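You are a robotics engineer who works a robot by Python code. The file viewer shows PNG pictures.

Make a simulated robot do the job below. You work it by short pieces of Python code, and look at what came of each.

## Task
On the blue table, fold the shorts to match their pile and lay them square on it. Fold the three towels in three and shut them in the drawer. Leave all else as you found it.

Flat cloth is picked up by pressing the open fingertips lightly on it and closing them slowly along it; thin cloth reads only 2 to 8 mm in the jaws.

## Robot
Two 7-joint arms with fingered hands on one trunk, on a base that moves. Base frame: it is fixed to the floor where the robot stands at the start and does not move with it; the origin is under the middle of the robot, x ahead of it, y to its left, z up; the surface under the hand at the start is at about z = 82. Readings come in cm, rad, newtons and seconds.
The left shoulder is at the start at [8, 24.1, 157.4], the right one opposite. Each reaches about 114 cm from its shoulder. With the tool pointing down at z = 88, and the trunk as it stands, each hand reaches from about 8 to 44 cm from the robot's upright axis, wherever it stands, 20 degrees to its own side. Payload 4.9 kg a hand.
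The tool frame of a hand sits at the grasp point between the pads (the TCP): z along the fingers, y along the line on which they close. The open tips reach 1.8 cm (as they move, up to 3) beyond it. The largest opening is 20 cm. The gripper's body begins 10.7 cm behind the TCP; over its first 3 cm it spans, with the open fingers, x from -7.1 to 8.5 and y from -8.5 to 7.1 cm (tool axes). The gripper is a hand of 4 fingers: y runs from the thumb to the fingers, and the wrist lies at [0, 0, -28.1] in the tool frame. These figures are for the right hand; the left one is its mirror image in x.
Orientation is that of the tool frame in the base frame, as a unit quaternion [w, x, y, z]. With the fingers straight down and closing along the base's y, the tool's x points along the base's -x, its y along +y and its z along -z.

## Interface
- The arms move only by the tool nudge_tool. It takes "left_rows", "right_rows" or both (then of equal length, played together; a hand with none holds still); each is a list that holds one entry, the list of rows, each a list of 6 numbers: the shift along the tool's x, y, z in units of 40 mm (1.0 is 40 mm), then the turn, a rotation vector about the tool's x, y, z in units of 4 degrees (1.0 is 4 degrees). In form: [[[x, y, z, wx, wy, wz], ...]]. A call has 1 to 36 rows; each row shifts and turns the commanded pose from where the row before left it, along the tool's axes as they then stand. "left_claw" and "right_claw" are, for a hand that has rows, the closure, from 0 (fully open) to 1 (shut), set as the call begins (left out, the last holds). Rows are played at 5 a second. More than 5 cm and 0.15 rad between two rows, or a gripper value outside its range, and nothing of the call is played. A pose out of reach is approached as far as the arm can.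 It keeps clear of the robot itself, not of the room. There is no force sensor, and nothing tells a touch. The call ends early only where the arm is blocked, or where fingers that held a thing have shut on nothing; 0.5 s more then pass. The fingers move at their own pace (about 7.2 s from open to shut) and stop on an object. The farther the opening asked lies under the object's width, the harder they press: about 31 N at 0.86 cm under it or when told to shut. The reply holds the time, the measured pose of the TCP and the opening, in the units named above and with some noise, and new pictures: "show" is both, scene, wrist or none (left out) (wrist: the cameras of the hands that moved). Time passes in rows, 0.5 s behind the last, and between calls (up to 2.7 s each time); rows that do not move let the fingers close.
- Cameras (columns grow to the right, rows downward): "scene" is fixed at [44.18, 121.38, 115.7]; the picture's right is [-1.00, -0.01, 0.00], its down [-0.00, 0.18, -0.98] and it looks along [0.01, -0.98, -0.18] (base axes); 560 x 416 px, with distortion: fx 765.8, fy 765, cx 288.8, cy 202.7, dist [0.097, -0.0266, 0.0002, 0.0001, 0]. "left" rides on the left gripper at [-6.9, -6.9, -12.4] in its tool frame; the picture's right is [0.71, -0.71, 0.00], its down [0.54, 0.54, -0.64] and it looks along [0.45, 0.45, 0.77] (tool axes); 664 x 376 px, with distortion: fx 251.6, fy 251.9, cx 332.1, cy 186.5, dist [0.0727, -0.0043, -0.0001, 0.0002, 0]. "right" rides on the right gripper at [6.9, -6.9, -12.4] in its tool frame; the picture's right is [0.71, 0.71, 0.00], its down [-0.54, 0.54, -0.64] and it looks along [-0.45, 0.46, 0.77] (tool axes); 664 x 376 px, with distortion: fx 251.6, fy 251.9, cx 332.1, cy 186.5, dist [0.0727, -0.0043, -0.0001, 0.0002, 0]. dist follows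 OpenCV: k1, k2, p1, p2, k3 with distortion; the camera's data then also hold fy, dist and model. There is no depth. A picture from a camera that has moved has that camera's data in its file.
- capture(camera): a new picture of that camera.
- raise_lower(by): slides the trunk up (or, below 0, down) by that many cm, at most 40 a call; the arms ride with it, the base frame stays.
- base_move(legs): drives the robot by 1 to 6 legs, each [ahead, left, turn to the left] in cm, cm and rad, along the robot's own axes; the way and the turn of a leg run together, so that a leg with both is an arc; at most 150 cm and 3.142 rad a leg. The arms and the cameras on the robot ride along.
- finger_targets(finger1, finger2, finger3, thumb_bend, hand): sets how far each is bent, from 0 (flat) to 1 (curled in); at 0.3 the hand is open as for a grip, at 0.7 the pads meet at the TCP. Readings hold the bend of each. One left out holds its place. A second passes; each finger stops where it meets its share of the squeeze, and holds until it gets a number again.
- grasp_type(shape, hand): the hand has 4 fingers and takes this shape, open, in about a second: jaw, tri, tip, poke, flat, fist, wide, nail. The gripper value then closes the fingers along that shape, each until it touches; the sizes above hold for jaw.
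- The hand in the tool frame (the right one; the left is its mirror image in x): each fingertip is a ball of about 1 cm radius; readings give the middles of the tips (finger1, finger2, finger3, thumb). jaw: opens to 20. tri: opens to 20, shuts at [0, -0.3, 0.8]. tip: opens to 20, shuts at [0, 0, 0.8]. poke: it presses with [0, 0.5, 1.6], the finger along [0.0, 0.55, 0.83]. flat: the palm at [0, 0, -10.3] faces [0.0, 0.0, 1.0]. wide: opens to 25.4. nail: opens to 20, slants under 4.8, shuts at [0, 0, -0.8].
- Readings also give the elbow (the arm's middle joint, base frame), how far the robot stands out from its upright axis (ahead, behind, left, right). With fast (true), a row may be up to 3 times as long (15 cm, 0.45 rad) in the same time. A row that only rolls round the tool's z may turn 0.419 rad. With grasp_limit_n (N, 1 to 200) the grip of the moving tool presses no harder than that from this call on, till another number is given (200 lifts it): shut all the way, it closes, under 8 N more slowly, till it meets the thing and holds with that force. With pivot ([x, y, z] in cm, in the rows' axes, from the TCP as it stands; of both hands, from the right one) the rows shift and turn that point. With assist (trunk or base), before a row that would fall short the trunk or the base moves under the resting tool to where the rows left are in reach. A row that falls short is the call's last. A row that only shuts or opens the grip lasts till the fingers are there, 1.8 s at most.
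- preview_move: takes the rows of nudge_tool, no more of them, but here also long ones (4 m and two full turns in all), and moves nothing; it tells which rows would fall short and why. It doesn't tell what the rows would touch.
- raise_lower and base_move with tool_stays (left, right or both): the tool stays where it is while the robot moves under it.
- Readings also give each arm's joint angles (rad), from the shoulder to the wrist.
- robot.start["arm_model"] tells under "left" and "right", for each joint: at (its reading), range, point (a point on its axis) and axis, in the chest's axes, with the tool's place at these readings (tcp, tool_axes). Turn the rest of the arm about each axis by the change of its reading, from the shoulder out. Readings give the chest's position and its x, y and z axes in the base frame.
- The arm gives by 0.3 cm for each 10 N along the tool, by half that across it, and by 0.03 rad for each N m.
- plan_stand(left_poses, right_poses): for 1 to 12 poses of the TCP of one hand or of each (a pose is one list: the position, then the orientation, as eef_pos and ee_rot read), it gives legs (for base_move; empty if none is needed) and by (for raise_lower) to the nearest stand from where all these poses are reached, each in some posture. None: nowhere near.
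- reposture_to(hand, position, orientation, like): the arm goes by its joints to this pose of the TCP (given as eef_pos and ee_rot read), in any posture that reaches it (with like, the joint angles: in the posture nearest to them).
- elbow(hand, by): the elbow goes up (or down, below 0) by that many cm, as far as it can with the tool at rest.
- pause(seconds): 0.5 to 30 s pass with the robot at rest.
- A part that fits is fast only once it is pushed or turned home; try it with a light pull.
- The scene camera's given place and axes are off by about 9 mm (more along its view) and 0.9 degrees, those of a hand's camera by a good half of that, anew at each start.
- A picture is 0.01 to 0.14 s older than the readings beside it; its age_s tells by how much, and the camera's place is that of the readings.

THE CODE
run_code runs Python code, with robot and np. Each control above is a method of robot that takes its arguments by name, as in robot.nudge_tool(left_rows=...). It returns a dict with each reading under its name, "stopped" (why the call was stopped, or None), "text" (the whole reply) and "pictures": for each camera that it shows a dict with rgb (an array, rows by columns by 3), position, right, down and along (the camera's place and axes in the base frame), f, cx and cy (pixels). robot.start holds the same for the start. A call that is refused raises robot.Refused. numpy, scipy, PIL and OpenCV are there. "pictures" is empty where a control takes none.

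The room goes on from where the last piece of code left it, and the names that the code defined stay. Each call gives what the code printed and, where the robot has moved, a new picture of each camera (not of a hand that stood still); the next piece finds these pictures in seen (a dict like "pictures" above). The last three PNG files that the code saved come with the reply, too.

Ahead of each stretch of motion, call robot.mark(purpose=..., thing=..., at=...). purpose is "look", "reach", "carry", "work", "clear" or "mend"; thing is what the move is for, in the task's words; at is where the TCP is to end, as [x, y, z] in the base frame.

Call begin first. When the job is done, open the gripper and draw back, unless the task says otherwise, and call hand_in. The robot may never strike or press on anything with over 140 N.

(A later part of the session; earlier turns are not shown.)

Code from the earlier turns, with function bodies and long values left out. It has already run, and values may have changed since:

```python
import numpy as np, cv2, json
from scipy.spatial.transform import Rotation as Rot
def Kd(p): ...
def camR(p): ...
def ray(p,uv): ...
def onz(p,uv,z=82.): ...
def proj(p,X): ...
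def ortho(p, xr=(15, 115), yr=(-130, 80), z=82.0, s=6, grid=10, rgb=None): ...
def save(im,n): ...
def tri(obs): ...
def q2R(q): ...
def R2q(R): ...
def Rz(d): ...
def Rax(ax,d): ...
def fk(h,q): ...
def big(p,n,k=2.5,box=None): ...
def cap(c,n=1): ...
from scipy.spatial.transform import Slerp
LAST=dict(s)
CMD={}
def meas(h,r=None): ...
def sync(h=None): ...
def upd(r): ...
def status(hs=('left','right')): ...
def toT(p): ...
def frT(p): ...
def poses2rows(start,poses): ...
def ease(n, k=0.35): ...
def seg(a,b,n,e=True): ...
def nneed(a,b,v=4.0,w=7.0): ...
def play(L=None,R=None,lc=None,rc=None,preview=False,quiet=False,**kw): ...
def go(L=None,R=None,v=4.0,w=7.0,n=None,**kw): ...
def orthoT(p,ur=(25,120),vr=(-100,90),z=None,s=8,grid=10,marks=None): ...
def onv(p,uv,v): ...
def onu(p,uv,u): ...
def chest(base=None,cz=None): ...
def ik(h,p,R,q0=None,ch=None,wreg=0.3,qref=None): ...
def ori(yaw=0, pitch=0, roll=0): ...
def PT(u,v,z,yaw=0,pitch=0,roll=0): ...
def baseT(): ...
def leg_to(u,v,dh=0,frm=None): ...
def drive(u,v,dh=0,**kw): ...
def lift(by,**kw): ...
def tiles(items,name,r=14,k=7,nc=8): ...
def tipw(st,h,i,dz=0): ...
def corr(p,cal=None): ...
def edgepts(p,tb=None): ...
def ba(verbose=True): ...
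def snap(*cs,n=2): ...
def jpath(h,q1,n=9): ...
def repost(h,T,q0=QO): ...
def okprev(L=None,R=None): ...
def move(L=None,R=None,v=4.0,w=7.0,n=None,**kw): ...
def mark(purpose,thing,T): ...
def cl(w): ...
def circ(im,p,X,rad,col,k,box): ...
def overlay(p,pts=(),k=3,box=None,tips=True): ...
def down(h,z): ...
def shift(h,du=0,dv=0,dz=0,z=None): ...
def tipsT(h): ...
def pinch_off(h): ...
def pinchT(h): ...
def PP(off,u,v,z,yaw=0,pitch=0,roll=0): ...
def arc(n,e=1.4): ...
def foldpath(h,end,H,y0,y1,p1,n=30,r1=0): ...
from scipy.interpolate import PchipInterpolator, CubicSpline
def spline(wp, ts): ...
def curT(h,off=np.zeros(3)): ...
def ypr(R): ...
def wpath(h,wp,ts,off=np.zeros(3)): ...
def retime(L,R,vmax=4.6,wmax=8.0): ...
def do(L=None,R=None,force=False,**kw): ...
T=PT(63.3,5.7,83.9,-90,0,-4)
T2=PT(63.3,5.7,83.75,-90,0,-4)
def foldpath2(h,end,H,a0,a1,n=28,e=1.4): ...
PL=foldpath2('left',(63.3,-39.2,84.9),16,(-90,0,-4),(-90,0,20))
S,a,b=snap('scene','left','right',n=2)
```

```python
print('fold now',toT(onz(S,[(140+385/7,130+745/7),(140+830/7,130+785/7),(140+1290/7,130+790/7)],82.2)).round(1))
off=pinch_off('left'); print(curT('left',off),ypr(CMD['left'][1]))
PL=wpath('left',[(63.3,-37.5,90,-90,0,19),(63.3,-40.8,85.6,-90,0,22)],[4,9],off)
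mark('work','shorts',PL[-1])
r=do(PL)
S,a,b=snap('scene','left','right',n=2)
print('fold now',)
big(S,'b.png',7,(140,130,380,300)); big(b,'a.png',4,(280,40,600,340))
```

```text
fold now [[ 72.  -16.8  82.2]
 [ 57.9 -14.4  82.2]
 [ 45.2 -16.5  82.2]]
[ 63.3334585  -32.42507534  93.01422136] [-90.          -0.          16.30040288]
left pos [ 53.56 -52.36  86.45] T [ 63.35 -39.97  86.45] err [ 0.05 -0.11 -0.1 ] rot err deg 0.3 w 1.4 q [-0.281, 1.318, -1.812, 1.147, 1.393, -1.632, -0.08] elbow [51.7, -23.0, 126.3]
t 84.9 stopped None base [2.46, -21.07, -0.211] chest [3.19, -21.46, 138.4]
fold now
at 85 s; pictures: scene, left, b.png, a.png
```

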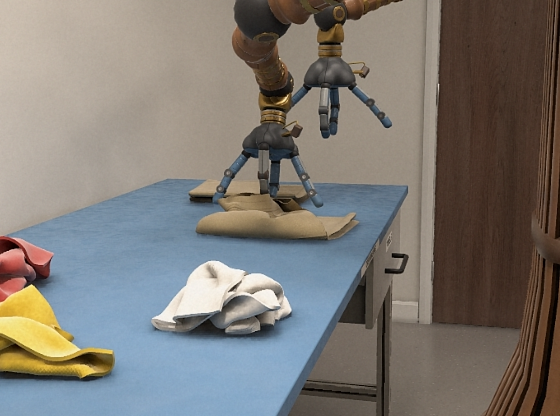

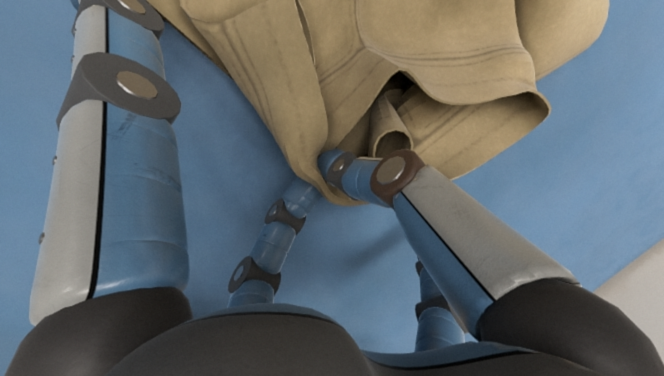

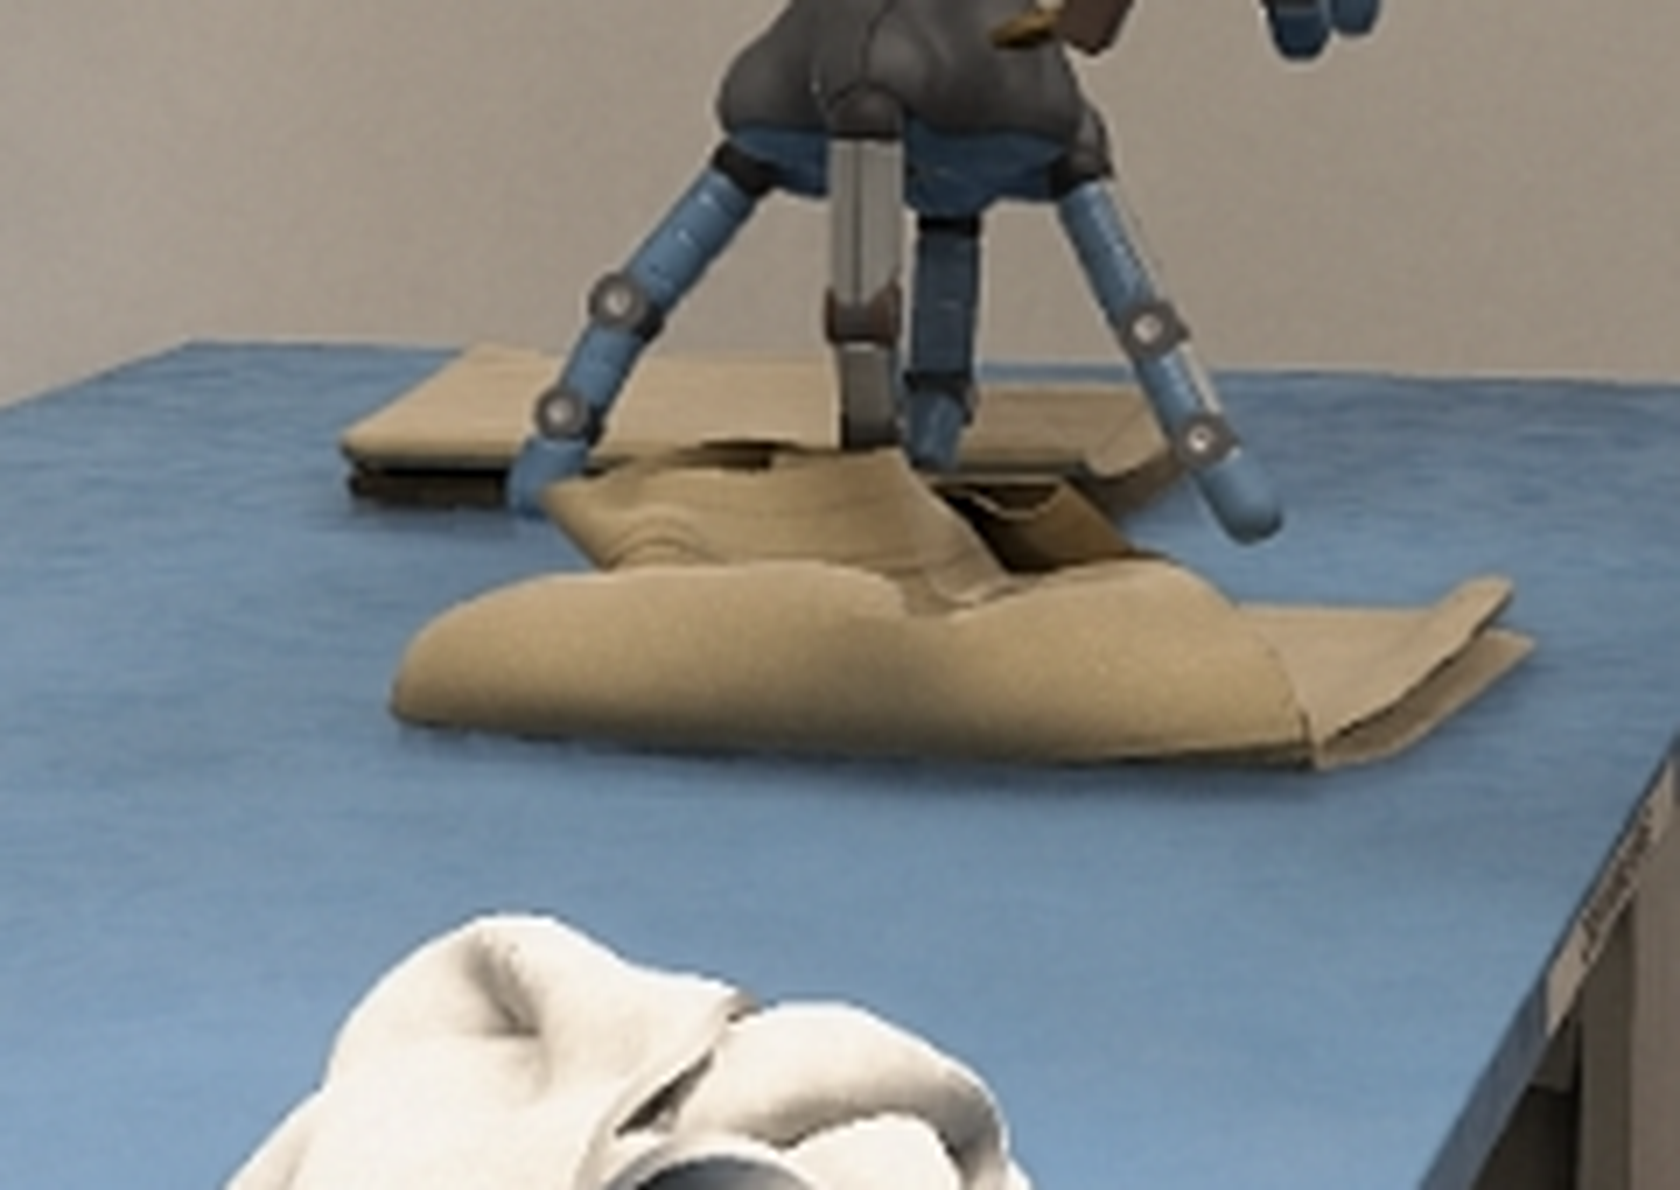

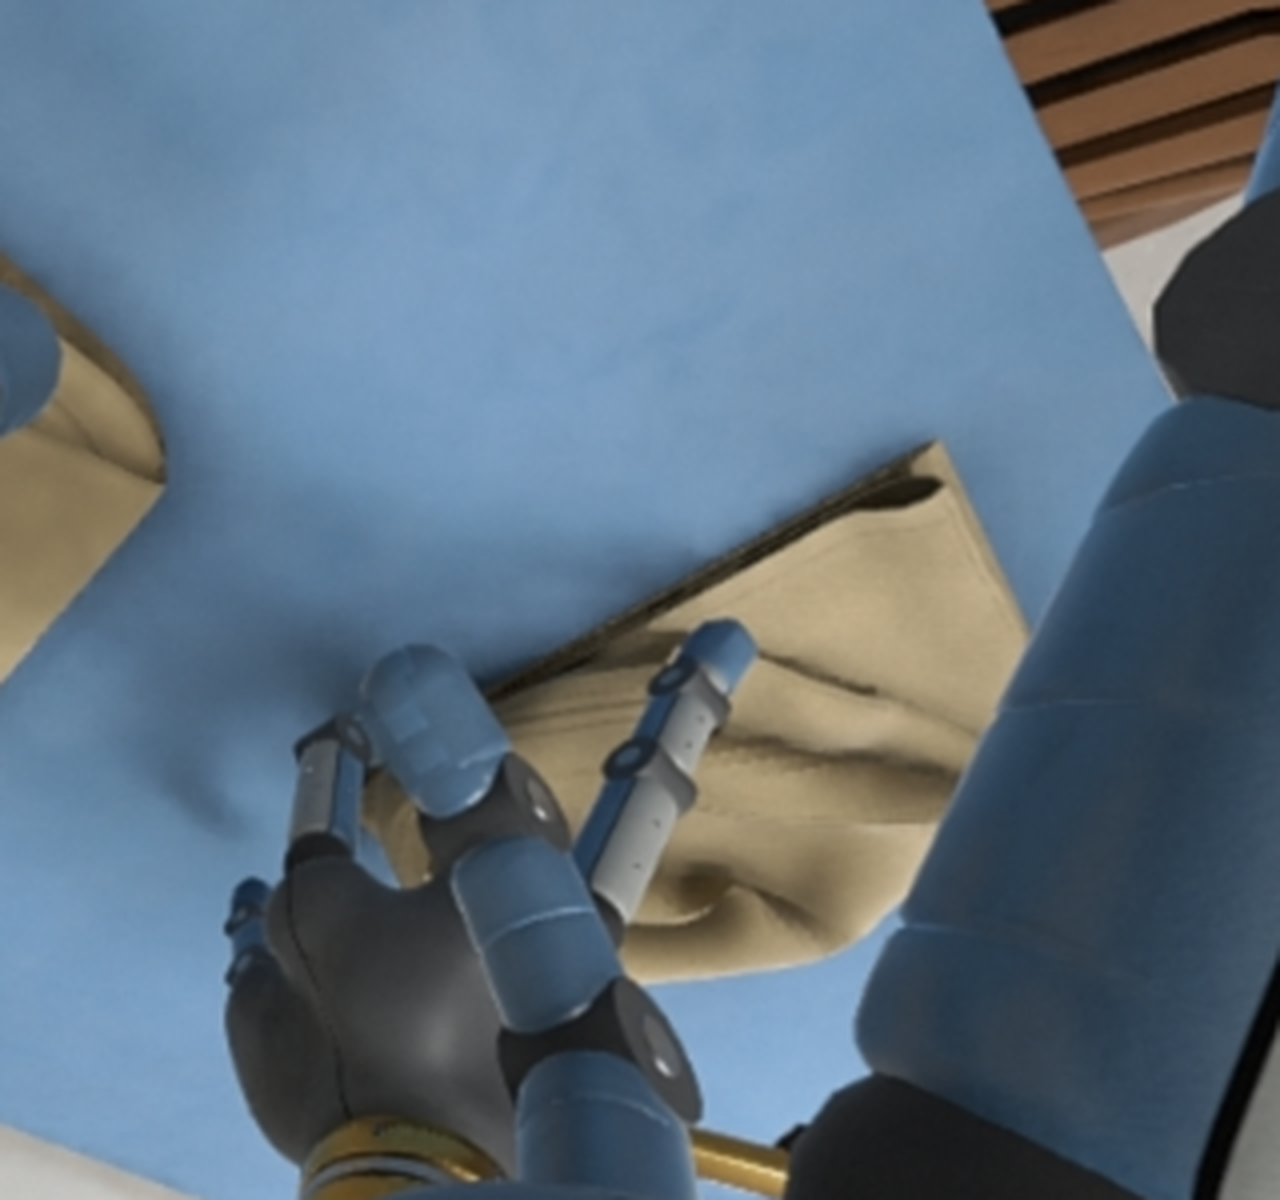

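```python
PL=wpath('left',[(63.3,-43,86.6,-90,0,16),(63.3,-47,88.5,-90,0,8),(63,-46,94,-90,0,0),(60,-30,100,-90,0,0),(56,-12,102,-90,0,0)],[9,14,18,24,30])
mark('clear','shorts',PL[-1])
r=do(PL,lc=cl(7))
S,a,b=snap('scene','left','right',n=2)
big(S,'b.png',7,(140,130,380,300))
save(np.hstack([orthoT(a,(38,78),(-50,-10),z=84,s=20,grid=5),orthoT(b,(38,78),(-50,-10),z=84,s=20,grid=5)]),'a.png')
```

```text
left pos [ 52.13 -23.58 102.03] T [ 55.91 -12.13 102.03] err [-0.11 -0.11  0.03] rot err deg 0.2 w 7.08 q [0.689, 1.473, -1.726, 2.262, 1.393, -1.511, 0.019] elbow [57.1, 17.7, 133.3]
t 91.7 stopped None base [2.46, -21.06, -0.213] chest [3.19, -21.06, 138.28]
at 92 s; pictures: scene, left, b.png, a.png
```

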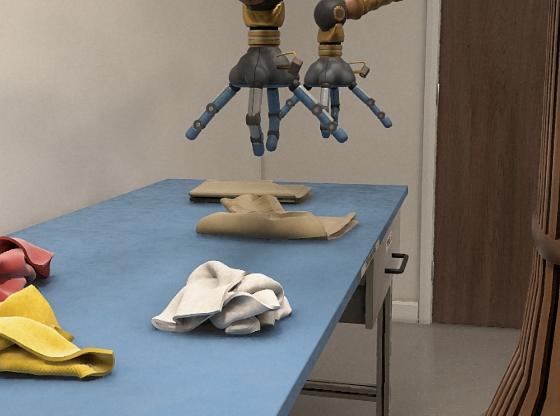

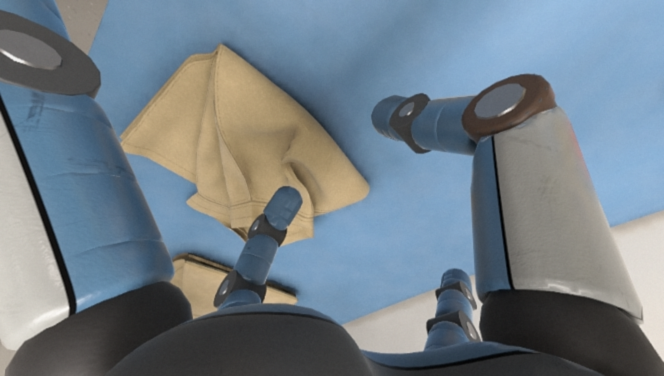

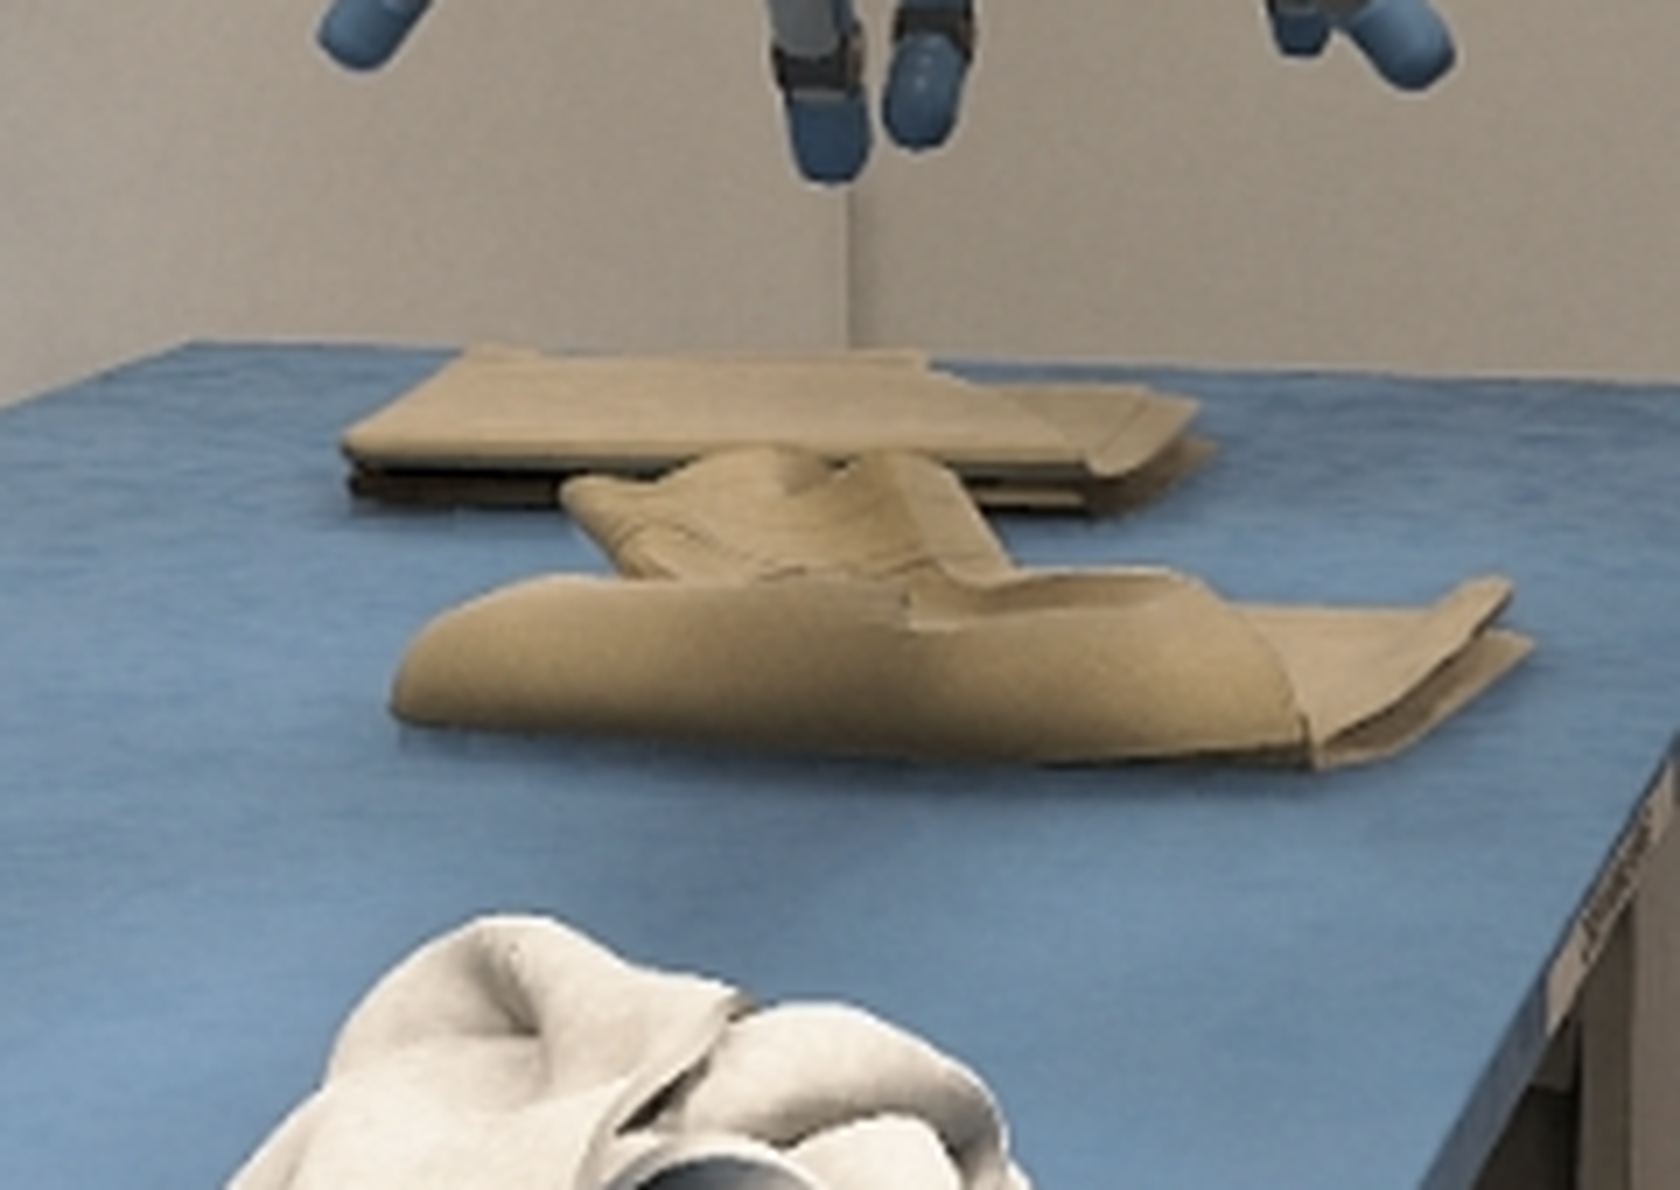

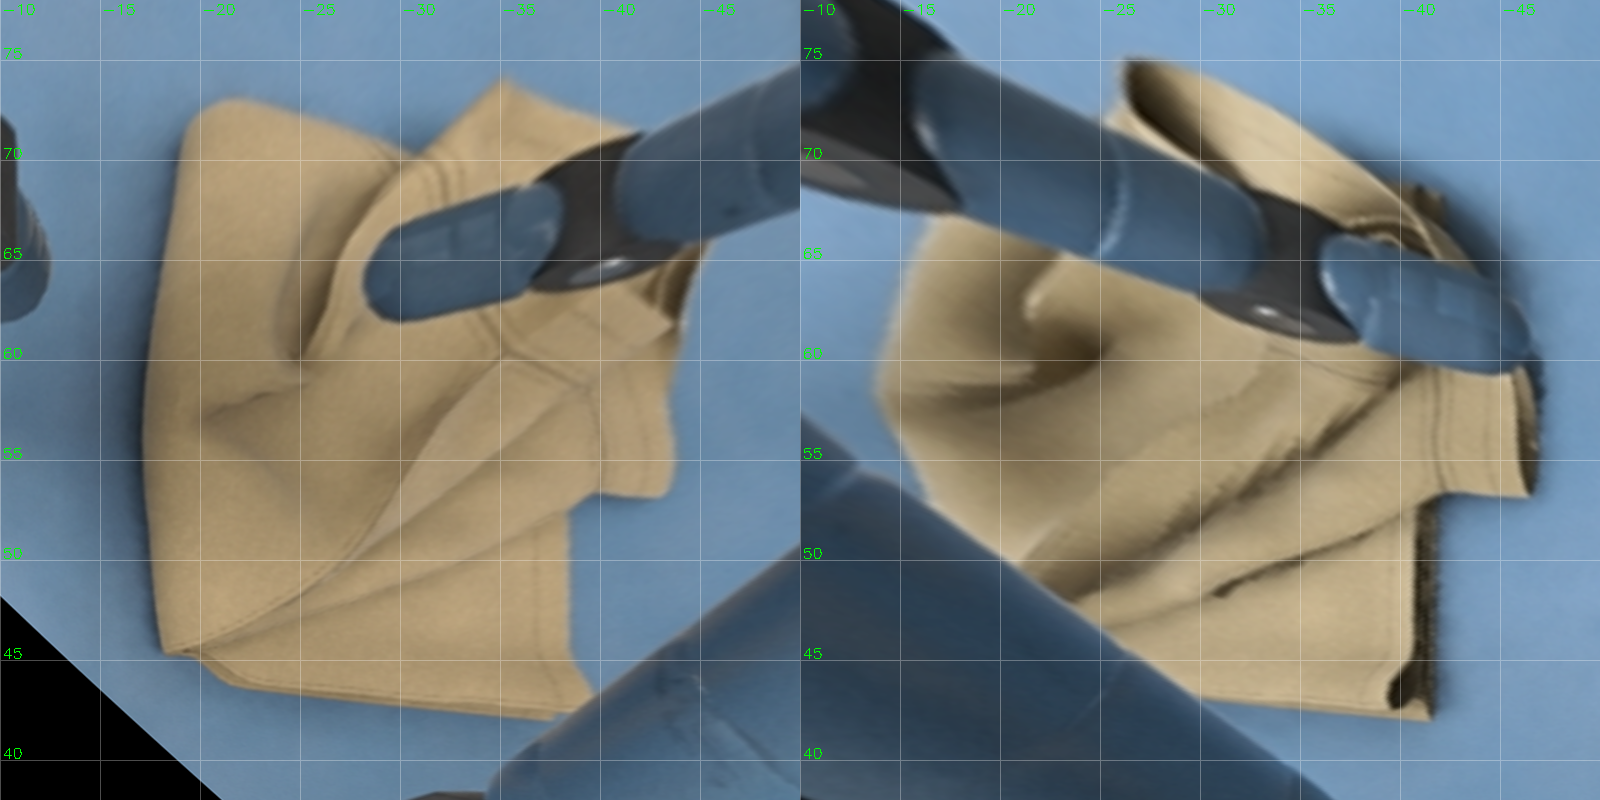

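```python
def tx(R,d): return R@Rax([1,0,0],d)
def PG(u,v,z,yaw,a=0): return (frT([u,v,z]),tx(ori(yaw),a))
def via(h,Ts,ts,off=np.zeros(3)):
    # smooth path through poses Ts at rows ts
    P=[CMD[h]]+list(Ts); t=[0]+list(ts); X=PchipInterpolator(t,np.array([p[0]+p[1]@off for p in P]),axis=0)
    rv=[np.zeros(3)]; sl=Slerp(t,Rot.from_matrix([p[1] for p in P]))
    return [(X(i)-sl(i).as_matrix()@off,sl(i).as_matrix()) for i in range(1,ts[-1]+1)]
PL=via('left',[PG(66,-17,97,-100,-5),PG(68.5,-20.8,90.5,-104,-9)],[9,18])
PR=via('right',[PG(49.5,-36,96,82,5),PG(48.5,-19.6,90.5,79,9)],[10,18])
mark('reach','shorts',PR[-1])
r=do(PL,PR,lc=cl(4.8),rc=cl(4.8))
if r:
    S,a,b=snap('scene','left','right',n=2)
    mk=[toT(x) for x in down('left',82)+down('right',82)]
    save(np.hstack([orthoT(a,(38,78),(-45,-5),z=84,s=20,grid=5,marks=mk),orthoT(b,(38,78),(-45,-5),z=84,s=20,grid=5,marks=mk)]),'a.png')
```

```text
left pos [ 62.57 -34.69  90.51] T [ 68.45 -20.8   90.51] err [-0.05  0.01  0.01] rot err deg 0.3 w 4.81 q [0.51, 1.309, -1.782, 1.765, 1.344, -1.29, -0.52] elbow [58.0, 9.6, 125.9]
right pos [ 43.29 -29.34  90.51] T [ 48.48 -19.61  90.51] err [-0.02 -0.01  0.01] rot err deg 0.2 w 4.76 q [0.351, 1.325, -1.92, 2.142, 1.241, -1.567, 0.482] elbow [43.9, -65.9, 126.1]
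t 95.8 stopped None base [2.46, -21.07, -0.211] chest [3.43, -21.0, 138.34]
at 96 s; pictures: scene, right, left, a.png
```

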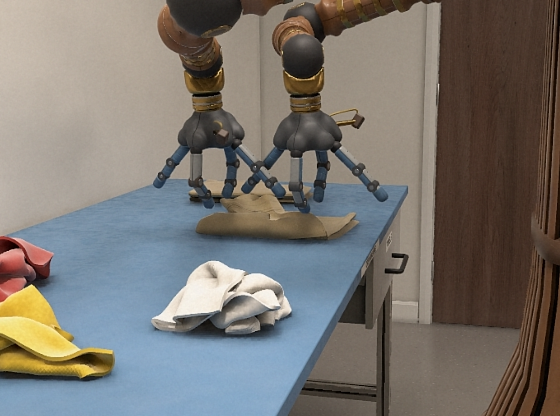

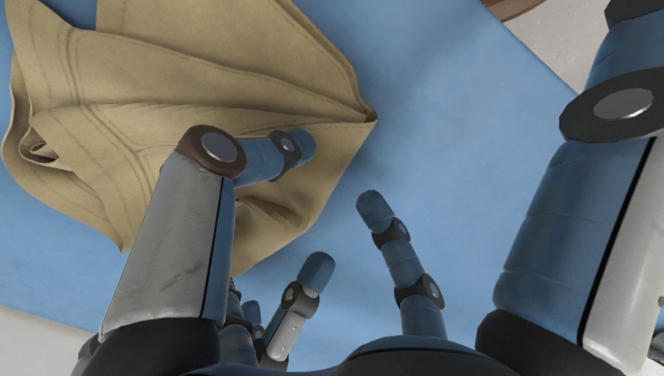

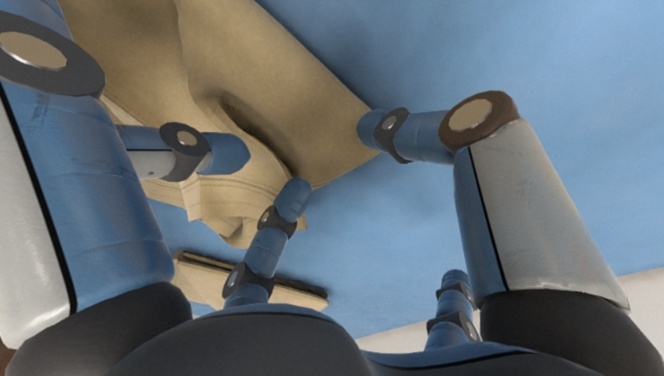

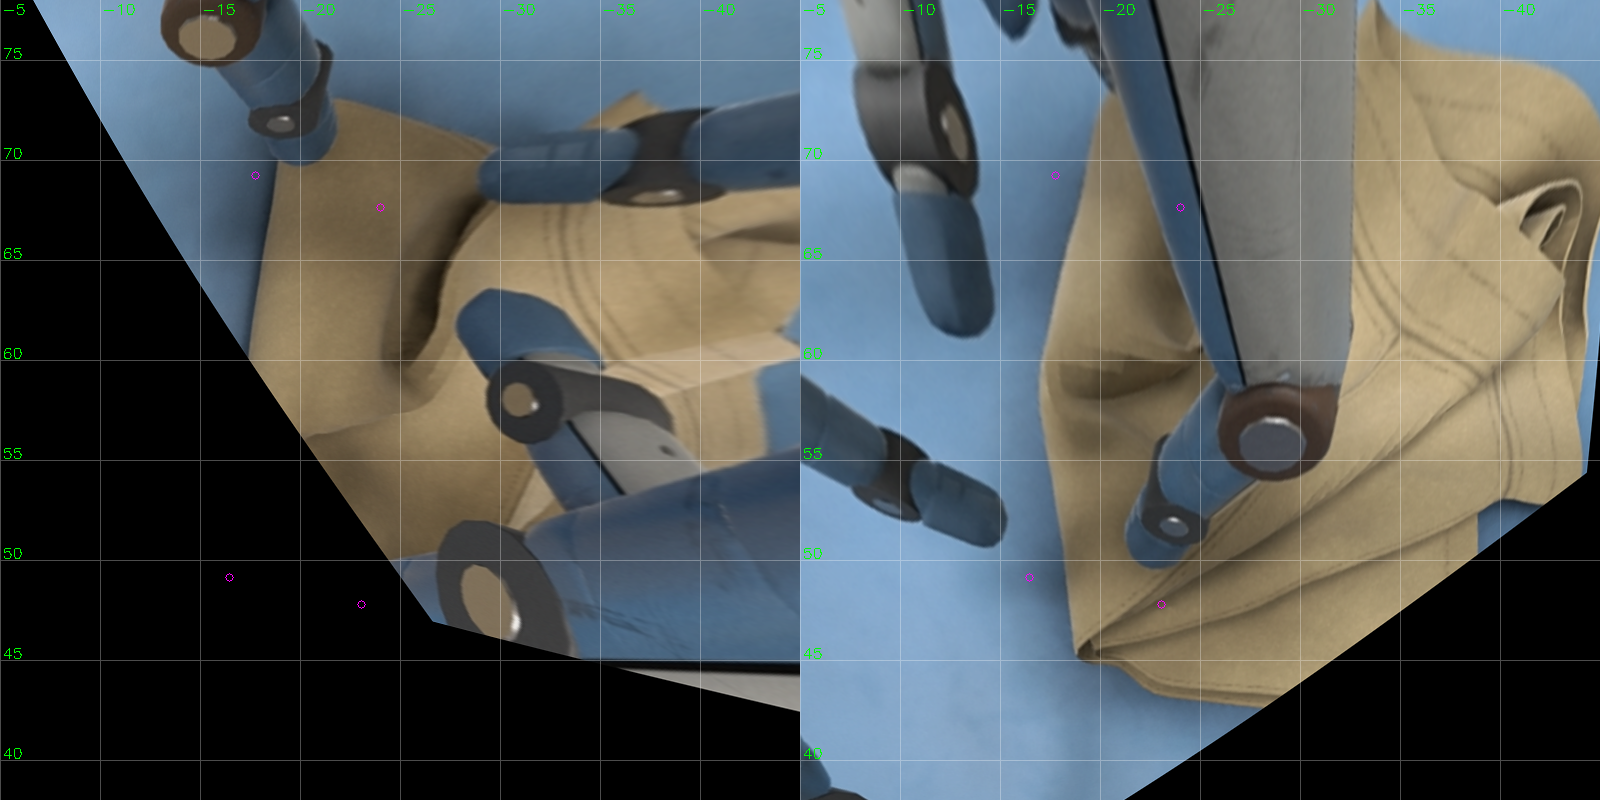

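```python
TL=PG(69.0,-21.0,84.4,-104,-9);TR=PG(50.2,-19.9,84.4,79,9)
mark('reach','shorts',TR)
r=move(TL,TR,n=7)
print(tipsT('left'),tipsT('right'))
r=play(seg(CMD['left'],shift('left',dz=-.3),11),seg(CMD['right'],shift('right',dz=-.3),11),lc=1,rc=1)
print(tipsT('left'),tipsT('right'),LAST['left_fingertips'],LAST['right_fingertips'])
S,a,b=snap('scene','left','right',n=2)
save(np.hstack([overlay(a,[],3,(200,20,500,280),False),overlay(b,[],3,(180,20,480,280),False)]),'a.png');big(S,'b.png',7,(140,130,400,280))
```

```text
left pos [ 63.02 -34.94  84.43] T [ 68.94 -20.95  84.43] err [-0.05  0.06  0.03] rot err deg 0.3 w 4.83 q [0.487, 1.241, -1.84, 1.674, 1.288, -1.223, -0.562] elbow [57.2, 8.4, 122.8]
right pos [ 44.88 -29.96  84.47] T [ 50.16 -19.89  84.47] err [-0.03  0.02  0.07] rot err deg 0.3 w 4.76 q [0.353, 1.272, -2.002, 2.035, 1.161, -1.491, 0.415] elbow [43.1, -65.6, 123.6]
t 97.7 stopped None base [2.46, -21.07, -0.211] chest [3.43, -20.98, 138.35]
[[68.13, -24.19, 84.18], [69.72, -17.93, 83.18]] [[50.82, -16.77, 83.18], [49.53, -23.16, 84.17]]
left pos [ 63.01 -35.    84.28] T [ 68.95 -21.01  84.28] err [-0.06 -0.    0.18] rot err deg 0.3 w 1.08 q [0.485, 1.237, -1.838, 1.667, 1.288, -1.222, -0.569] elbow [57.1, 8.4, 122.7]
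right pos [ 44.92 -29.96  84.36] T [ 50.2  -19.88  84.36] err [0.01 0.02 0.26] rot err deg 0.4 w 0.21 q [0.351, 1.271, -2.004, 2.032, 1.157, -1.491, 0.415] elbow [43.2, -65.5, 123.5]
t 102.0 stopped None base [2.46, -21.07, -0.211] chest [3.33, -20.95, 138.36]
[[68.64, -22.34, 83.91], [69.16, -20.17, 83.43]] [[50.37, -19.05, 83.22], [49.94, -21.23, 83.85]] [[-11.59, -0.03, 0.69], [0.02, 1.29, 0.57], [11.51, 0.05, 0.63], [0.01, -0.99, 0.71]] [[11.53, 0.04, 0.68], [0.0, 1.02, 0.99], [-12.71, 0.0, 0.11], [0.0, -1.28, 0.73]]
at 102 s; pictures: scene, right, left, a.png, b.png
```

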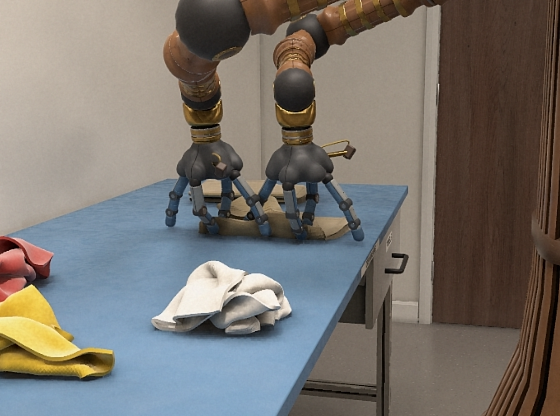

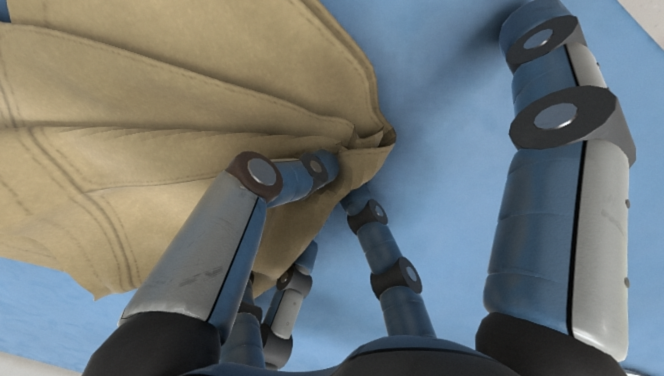

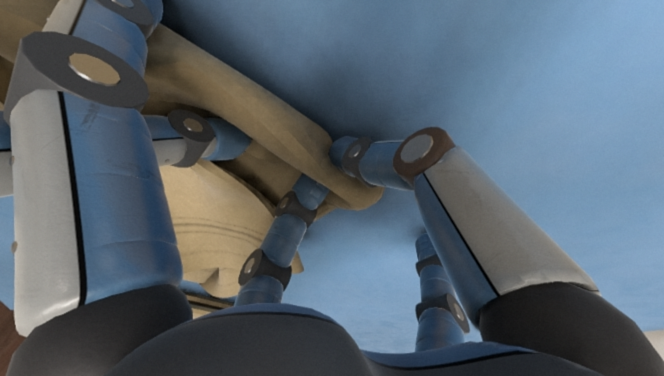

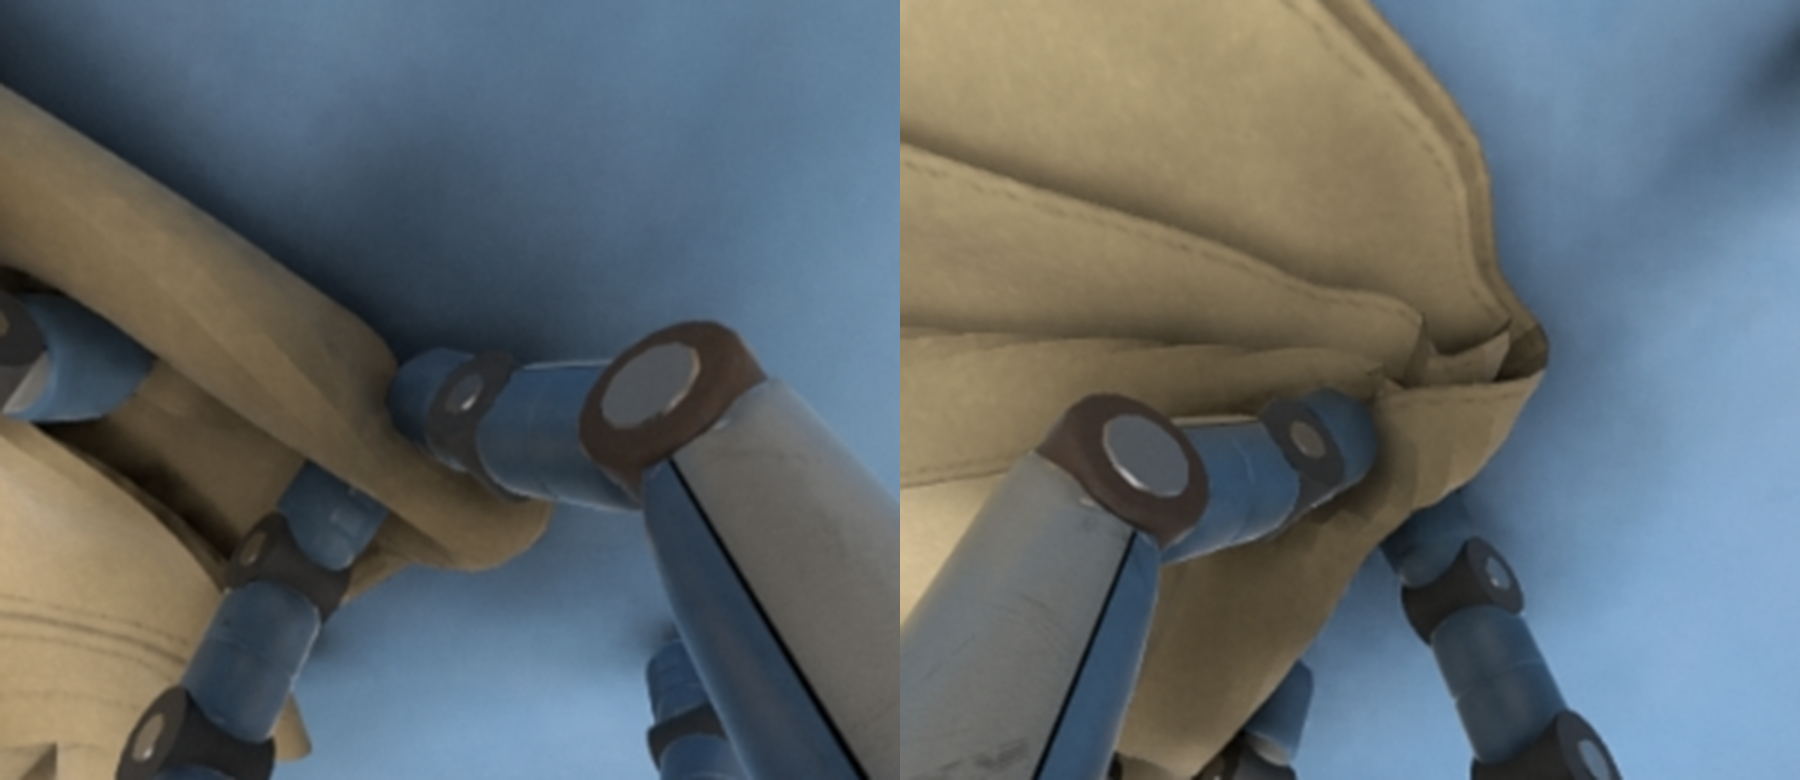

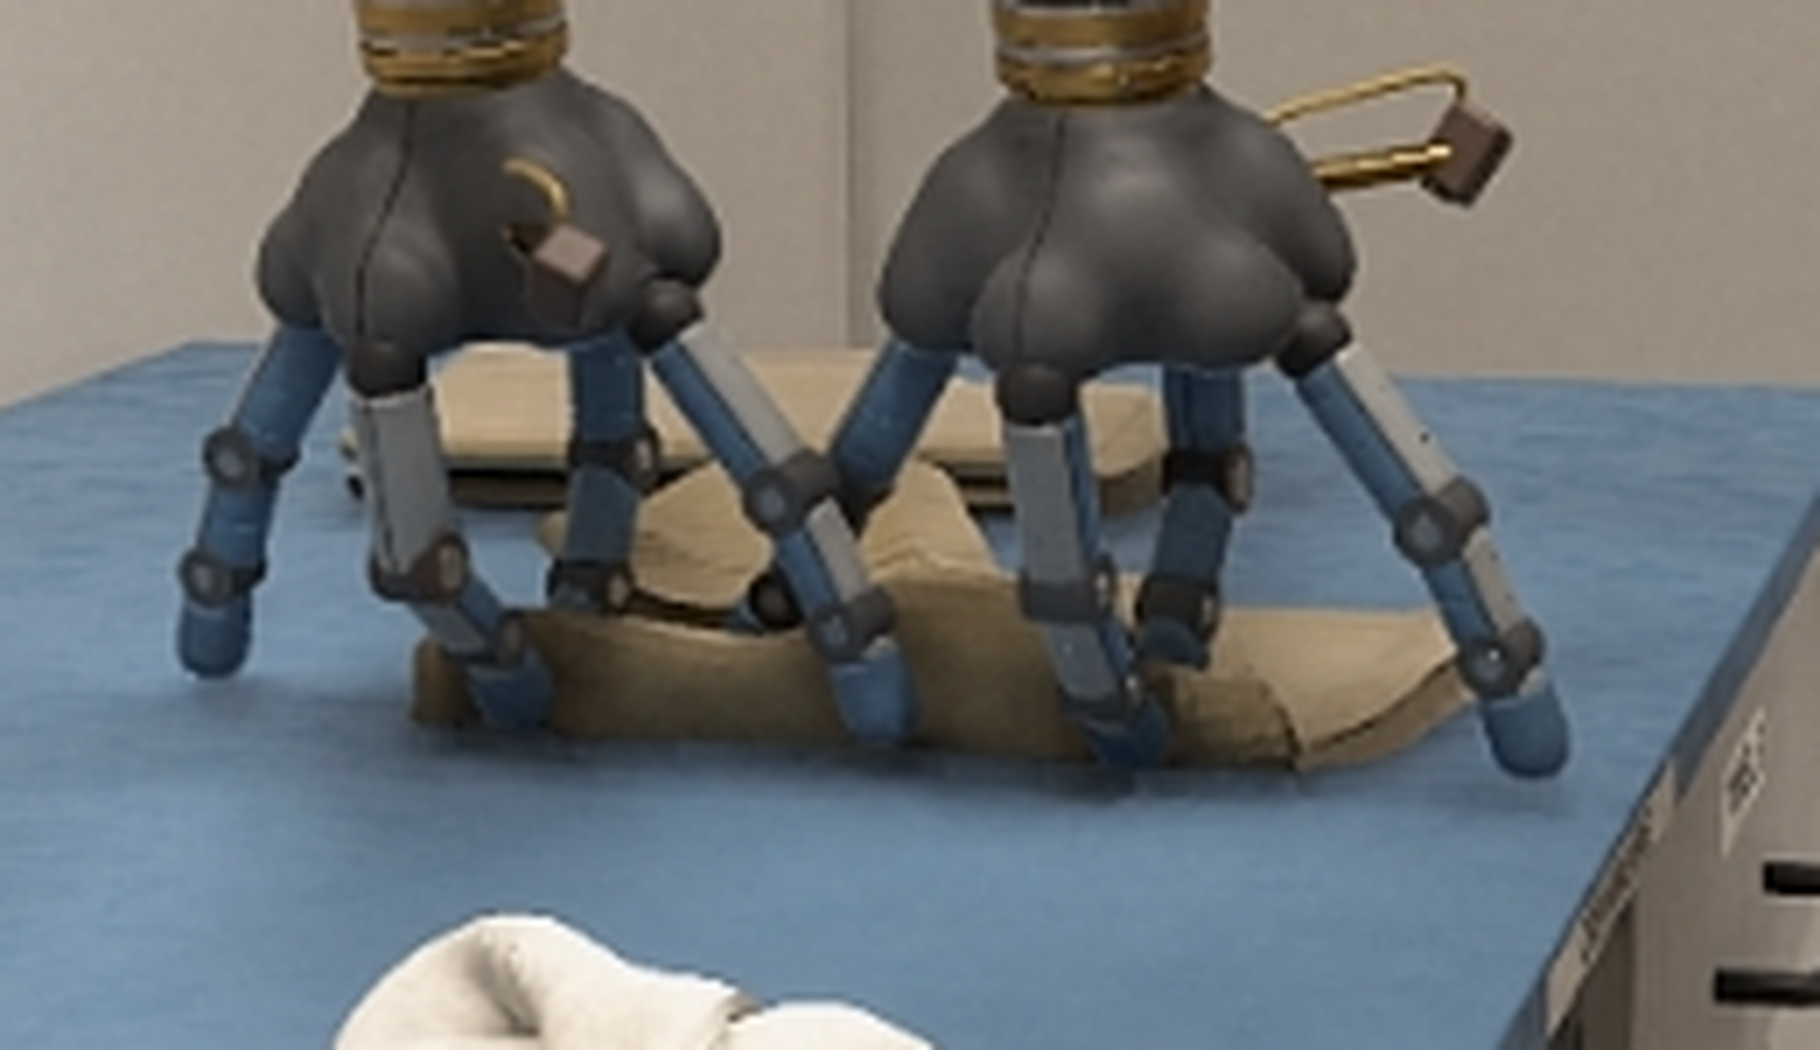

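```python
def rigid(Ts,du=0,dv=0,dz=0,yaw=0,roll=0,c=None):
    # move a set of poses rigidly about their centre
    c=np.mean([T[0] for T in Ts],0) if c is None else c
    Q=Rz(yaw)@Rax(frT([1,0,0]),roll); d=frT([du,dv,dz])
    return [(c+d+Q@(T[0]-c),Q@T[1]) for T in Ts]
G0=[CMD['left'],CMD['right']]
W=[rigid(G0,0,-1,3.5,0,0),rigid(G0,.5,-5,13,0,0)]
PL=via('left',[w[0] for w in W],[4,10]);PR=via('right',[w[1] for w in W],[4,10])
mark('carry','shorts',PT(64,-59,87))
r=do(PL,PR)
S,a,b=snap('scene','left','right',n=2)
big(S,'b.png',7,(140,110,400,260))
```

```text
left pos [ 62.41 -40.16  97.08] T [ 69.44 -26.19  97.08] err [-0.1  -0.17 -0.02] rot err deg 0.4 w 1.06 q [0.396, 1.367, -1.674, 1.728, 1.419, -1.367, -0.469] elbow [59.4, 4.9, 128.9]
right pos [ 44.32 -35.03  97.11] T [ 50.68 -24.96  97.11] err [-0.03 -0.06  0.01] rot err deg 0.1 w 0.18 q [0.489, 1.438, -1.843, 2.246, 1.353, -1.59, 0.41] elbow [41.8, -71.7, 131.4]
t 105.2 stopped None base [2.46, -21.07, -0.211] chest [3.48, -21.05, 138.38]
at 106 s; pictures: scene, right, left, b.png
```

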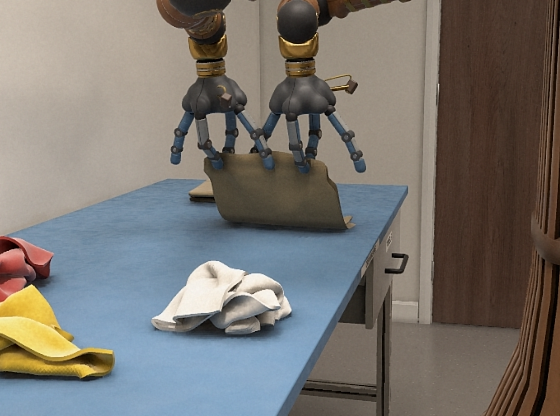

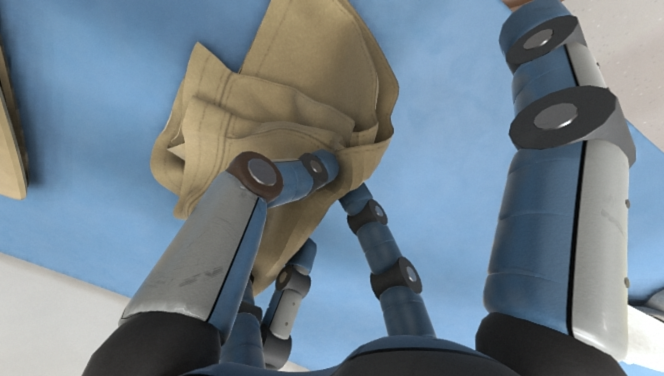

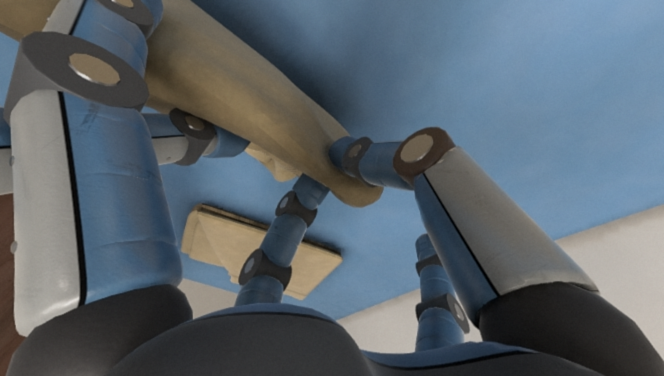

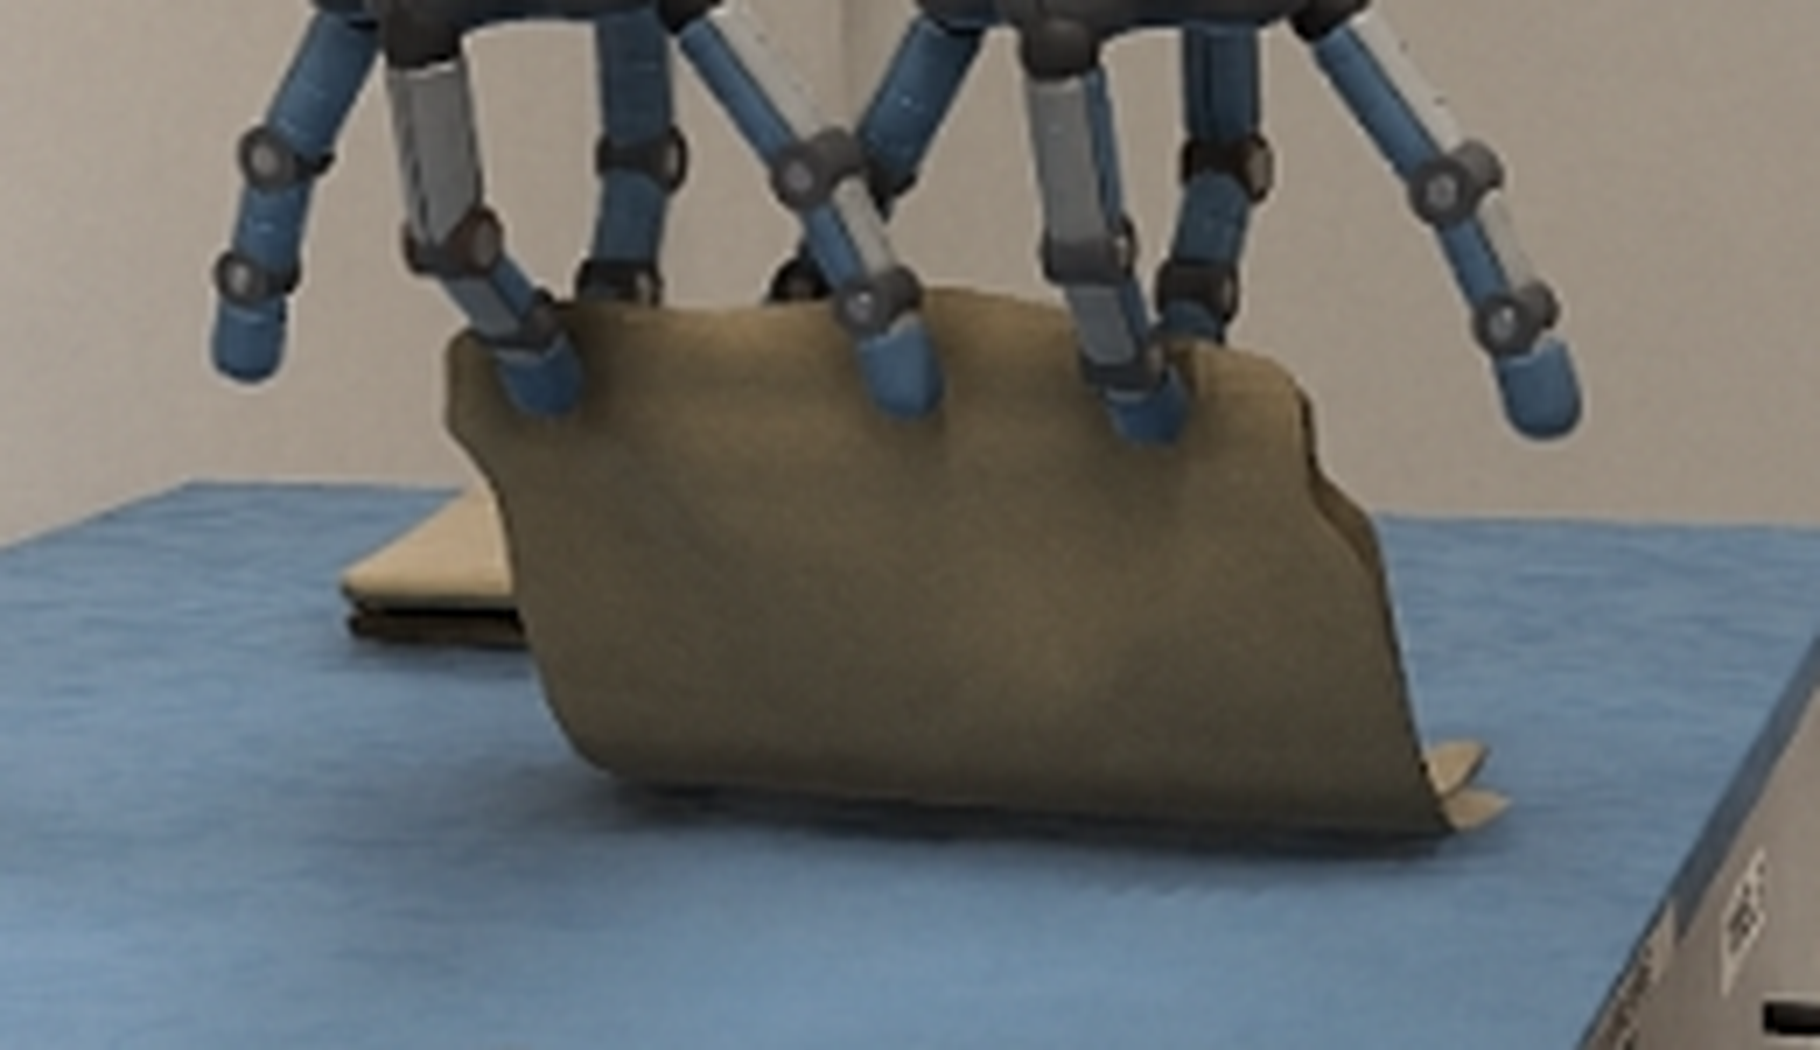

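```python
W=[rigid(G0,3,-11,22,3,4),rigid(G0,6,-14,29,7.5,9)]
PL=via('left',[w[0] for w in W],[6,13]);PR=via('right',[w[1] for w in W],[6,13])
r=do(PL,PR)
S,a,b=snap('scene','left','right',n=2)
big(S,'b.png',6,(120,40,400,260));big(b,'a.png',4,(150,0,480,300))
```

```text
left pos [ 66.18 -48.93 112.99] T [ 74.97 -33.97 112.99] err [-0.07 -0.2  -0.02] rot err deg 0.3 w 1.06 q [0.108, 1.588, -1.525, 1.401, 1.611, -1.623, -0.382] elbow [59.7, -7.8, 139.4]
right pos [ 47.56 -46.16 113.12] T [ 56.18 -35.17 113.12] err [-0.04 -0.02 -0.07] rot err deg 0.2 w 0.18 q [0.866, 1.597, -1.503, 2.314, 1.66, -1.607, -0.061] elbow [30.2, -83.61, 139.9]
t 112.3 stopped None base [2.46, -21.07, -0.211] chest [3.45, -21.22, 138.41]
at 113 s; pictures: scene, right, left, b.png, a.png
```

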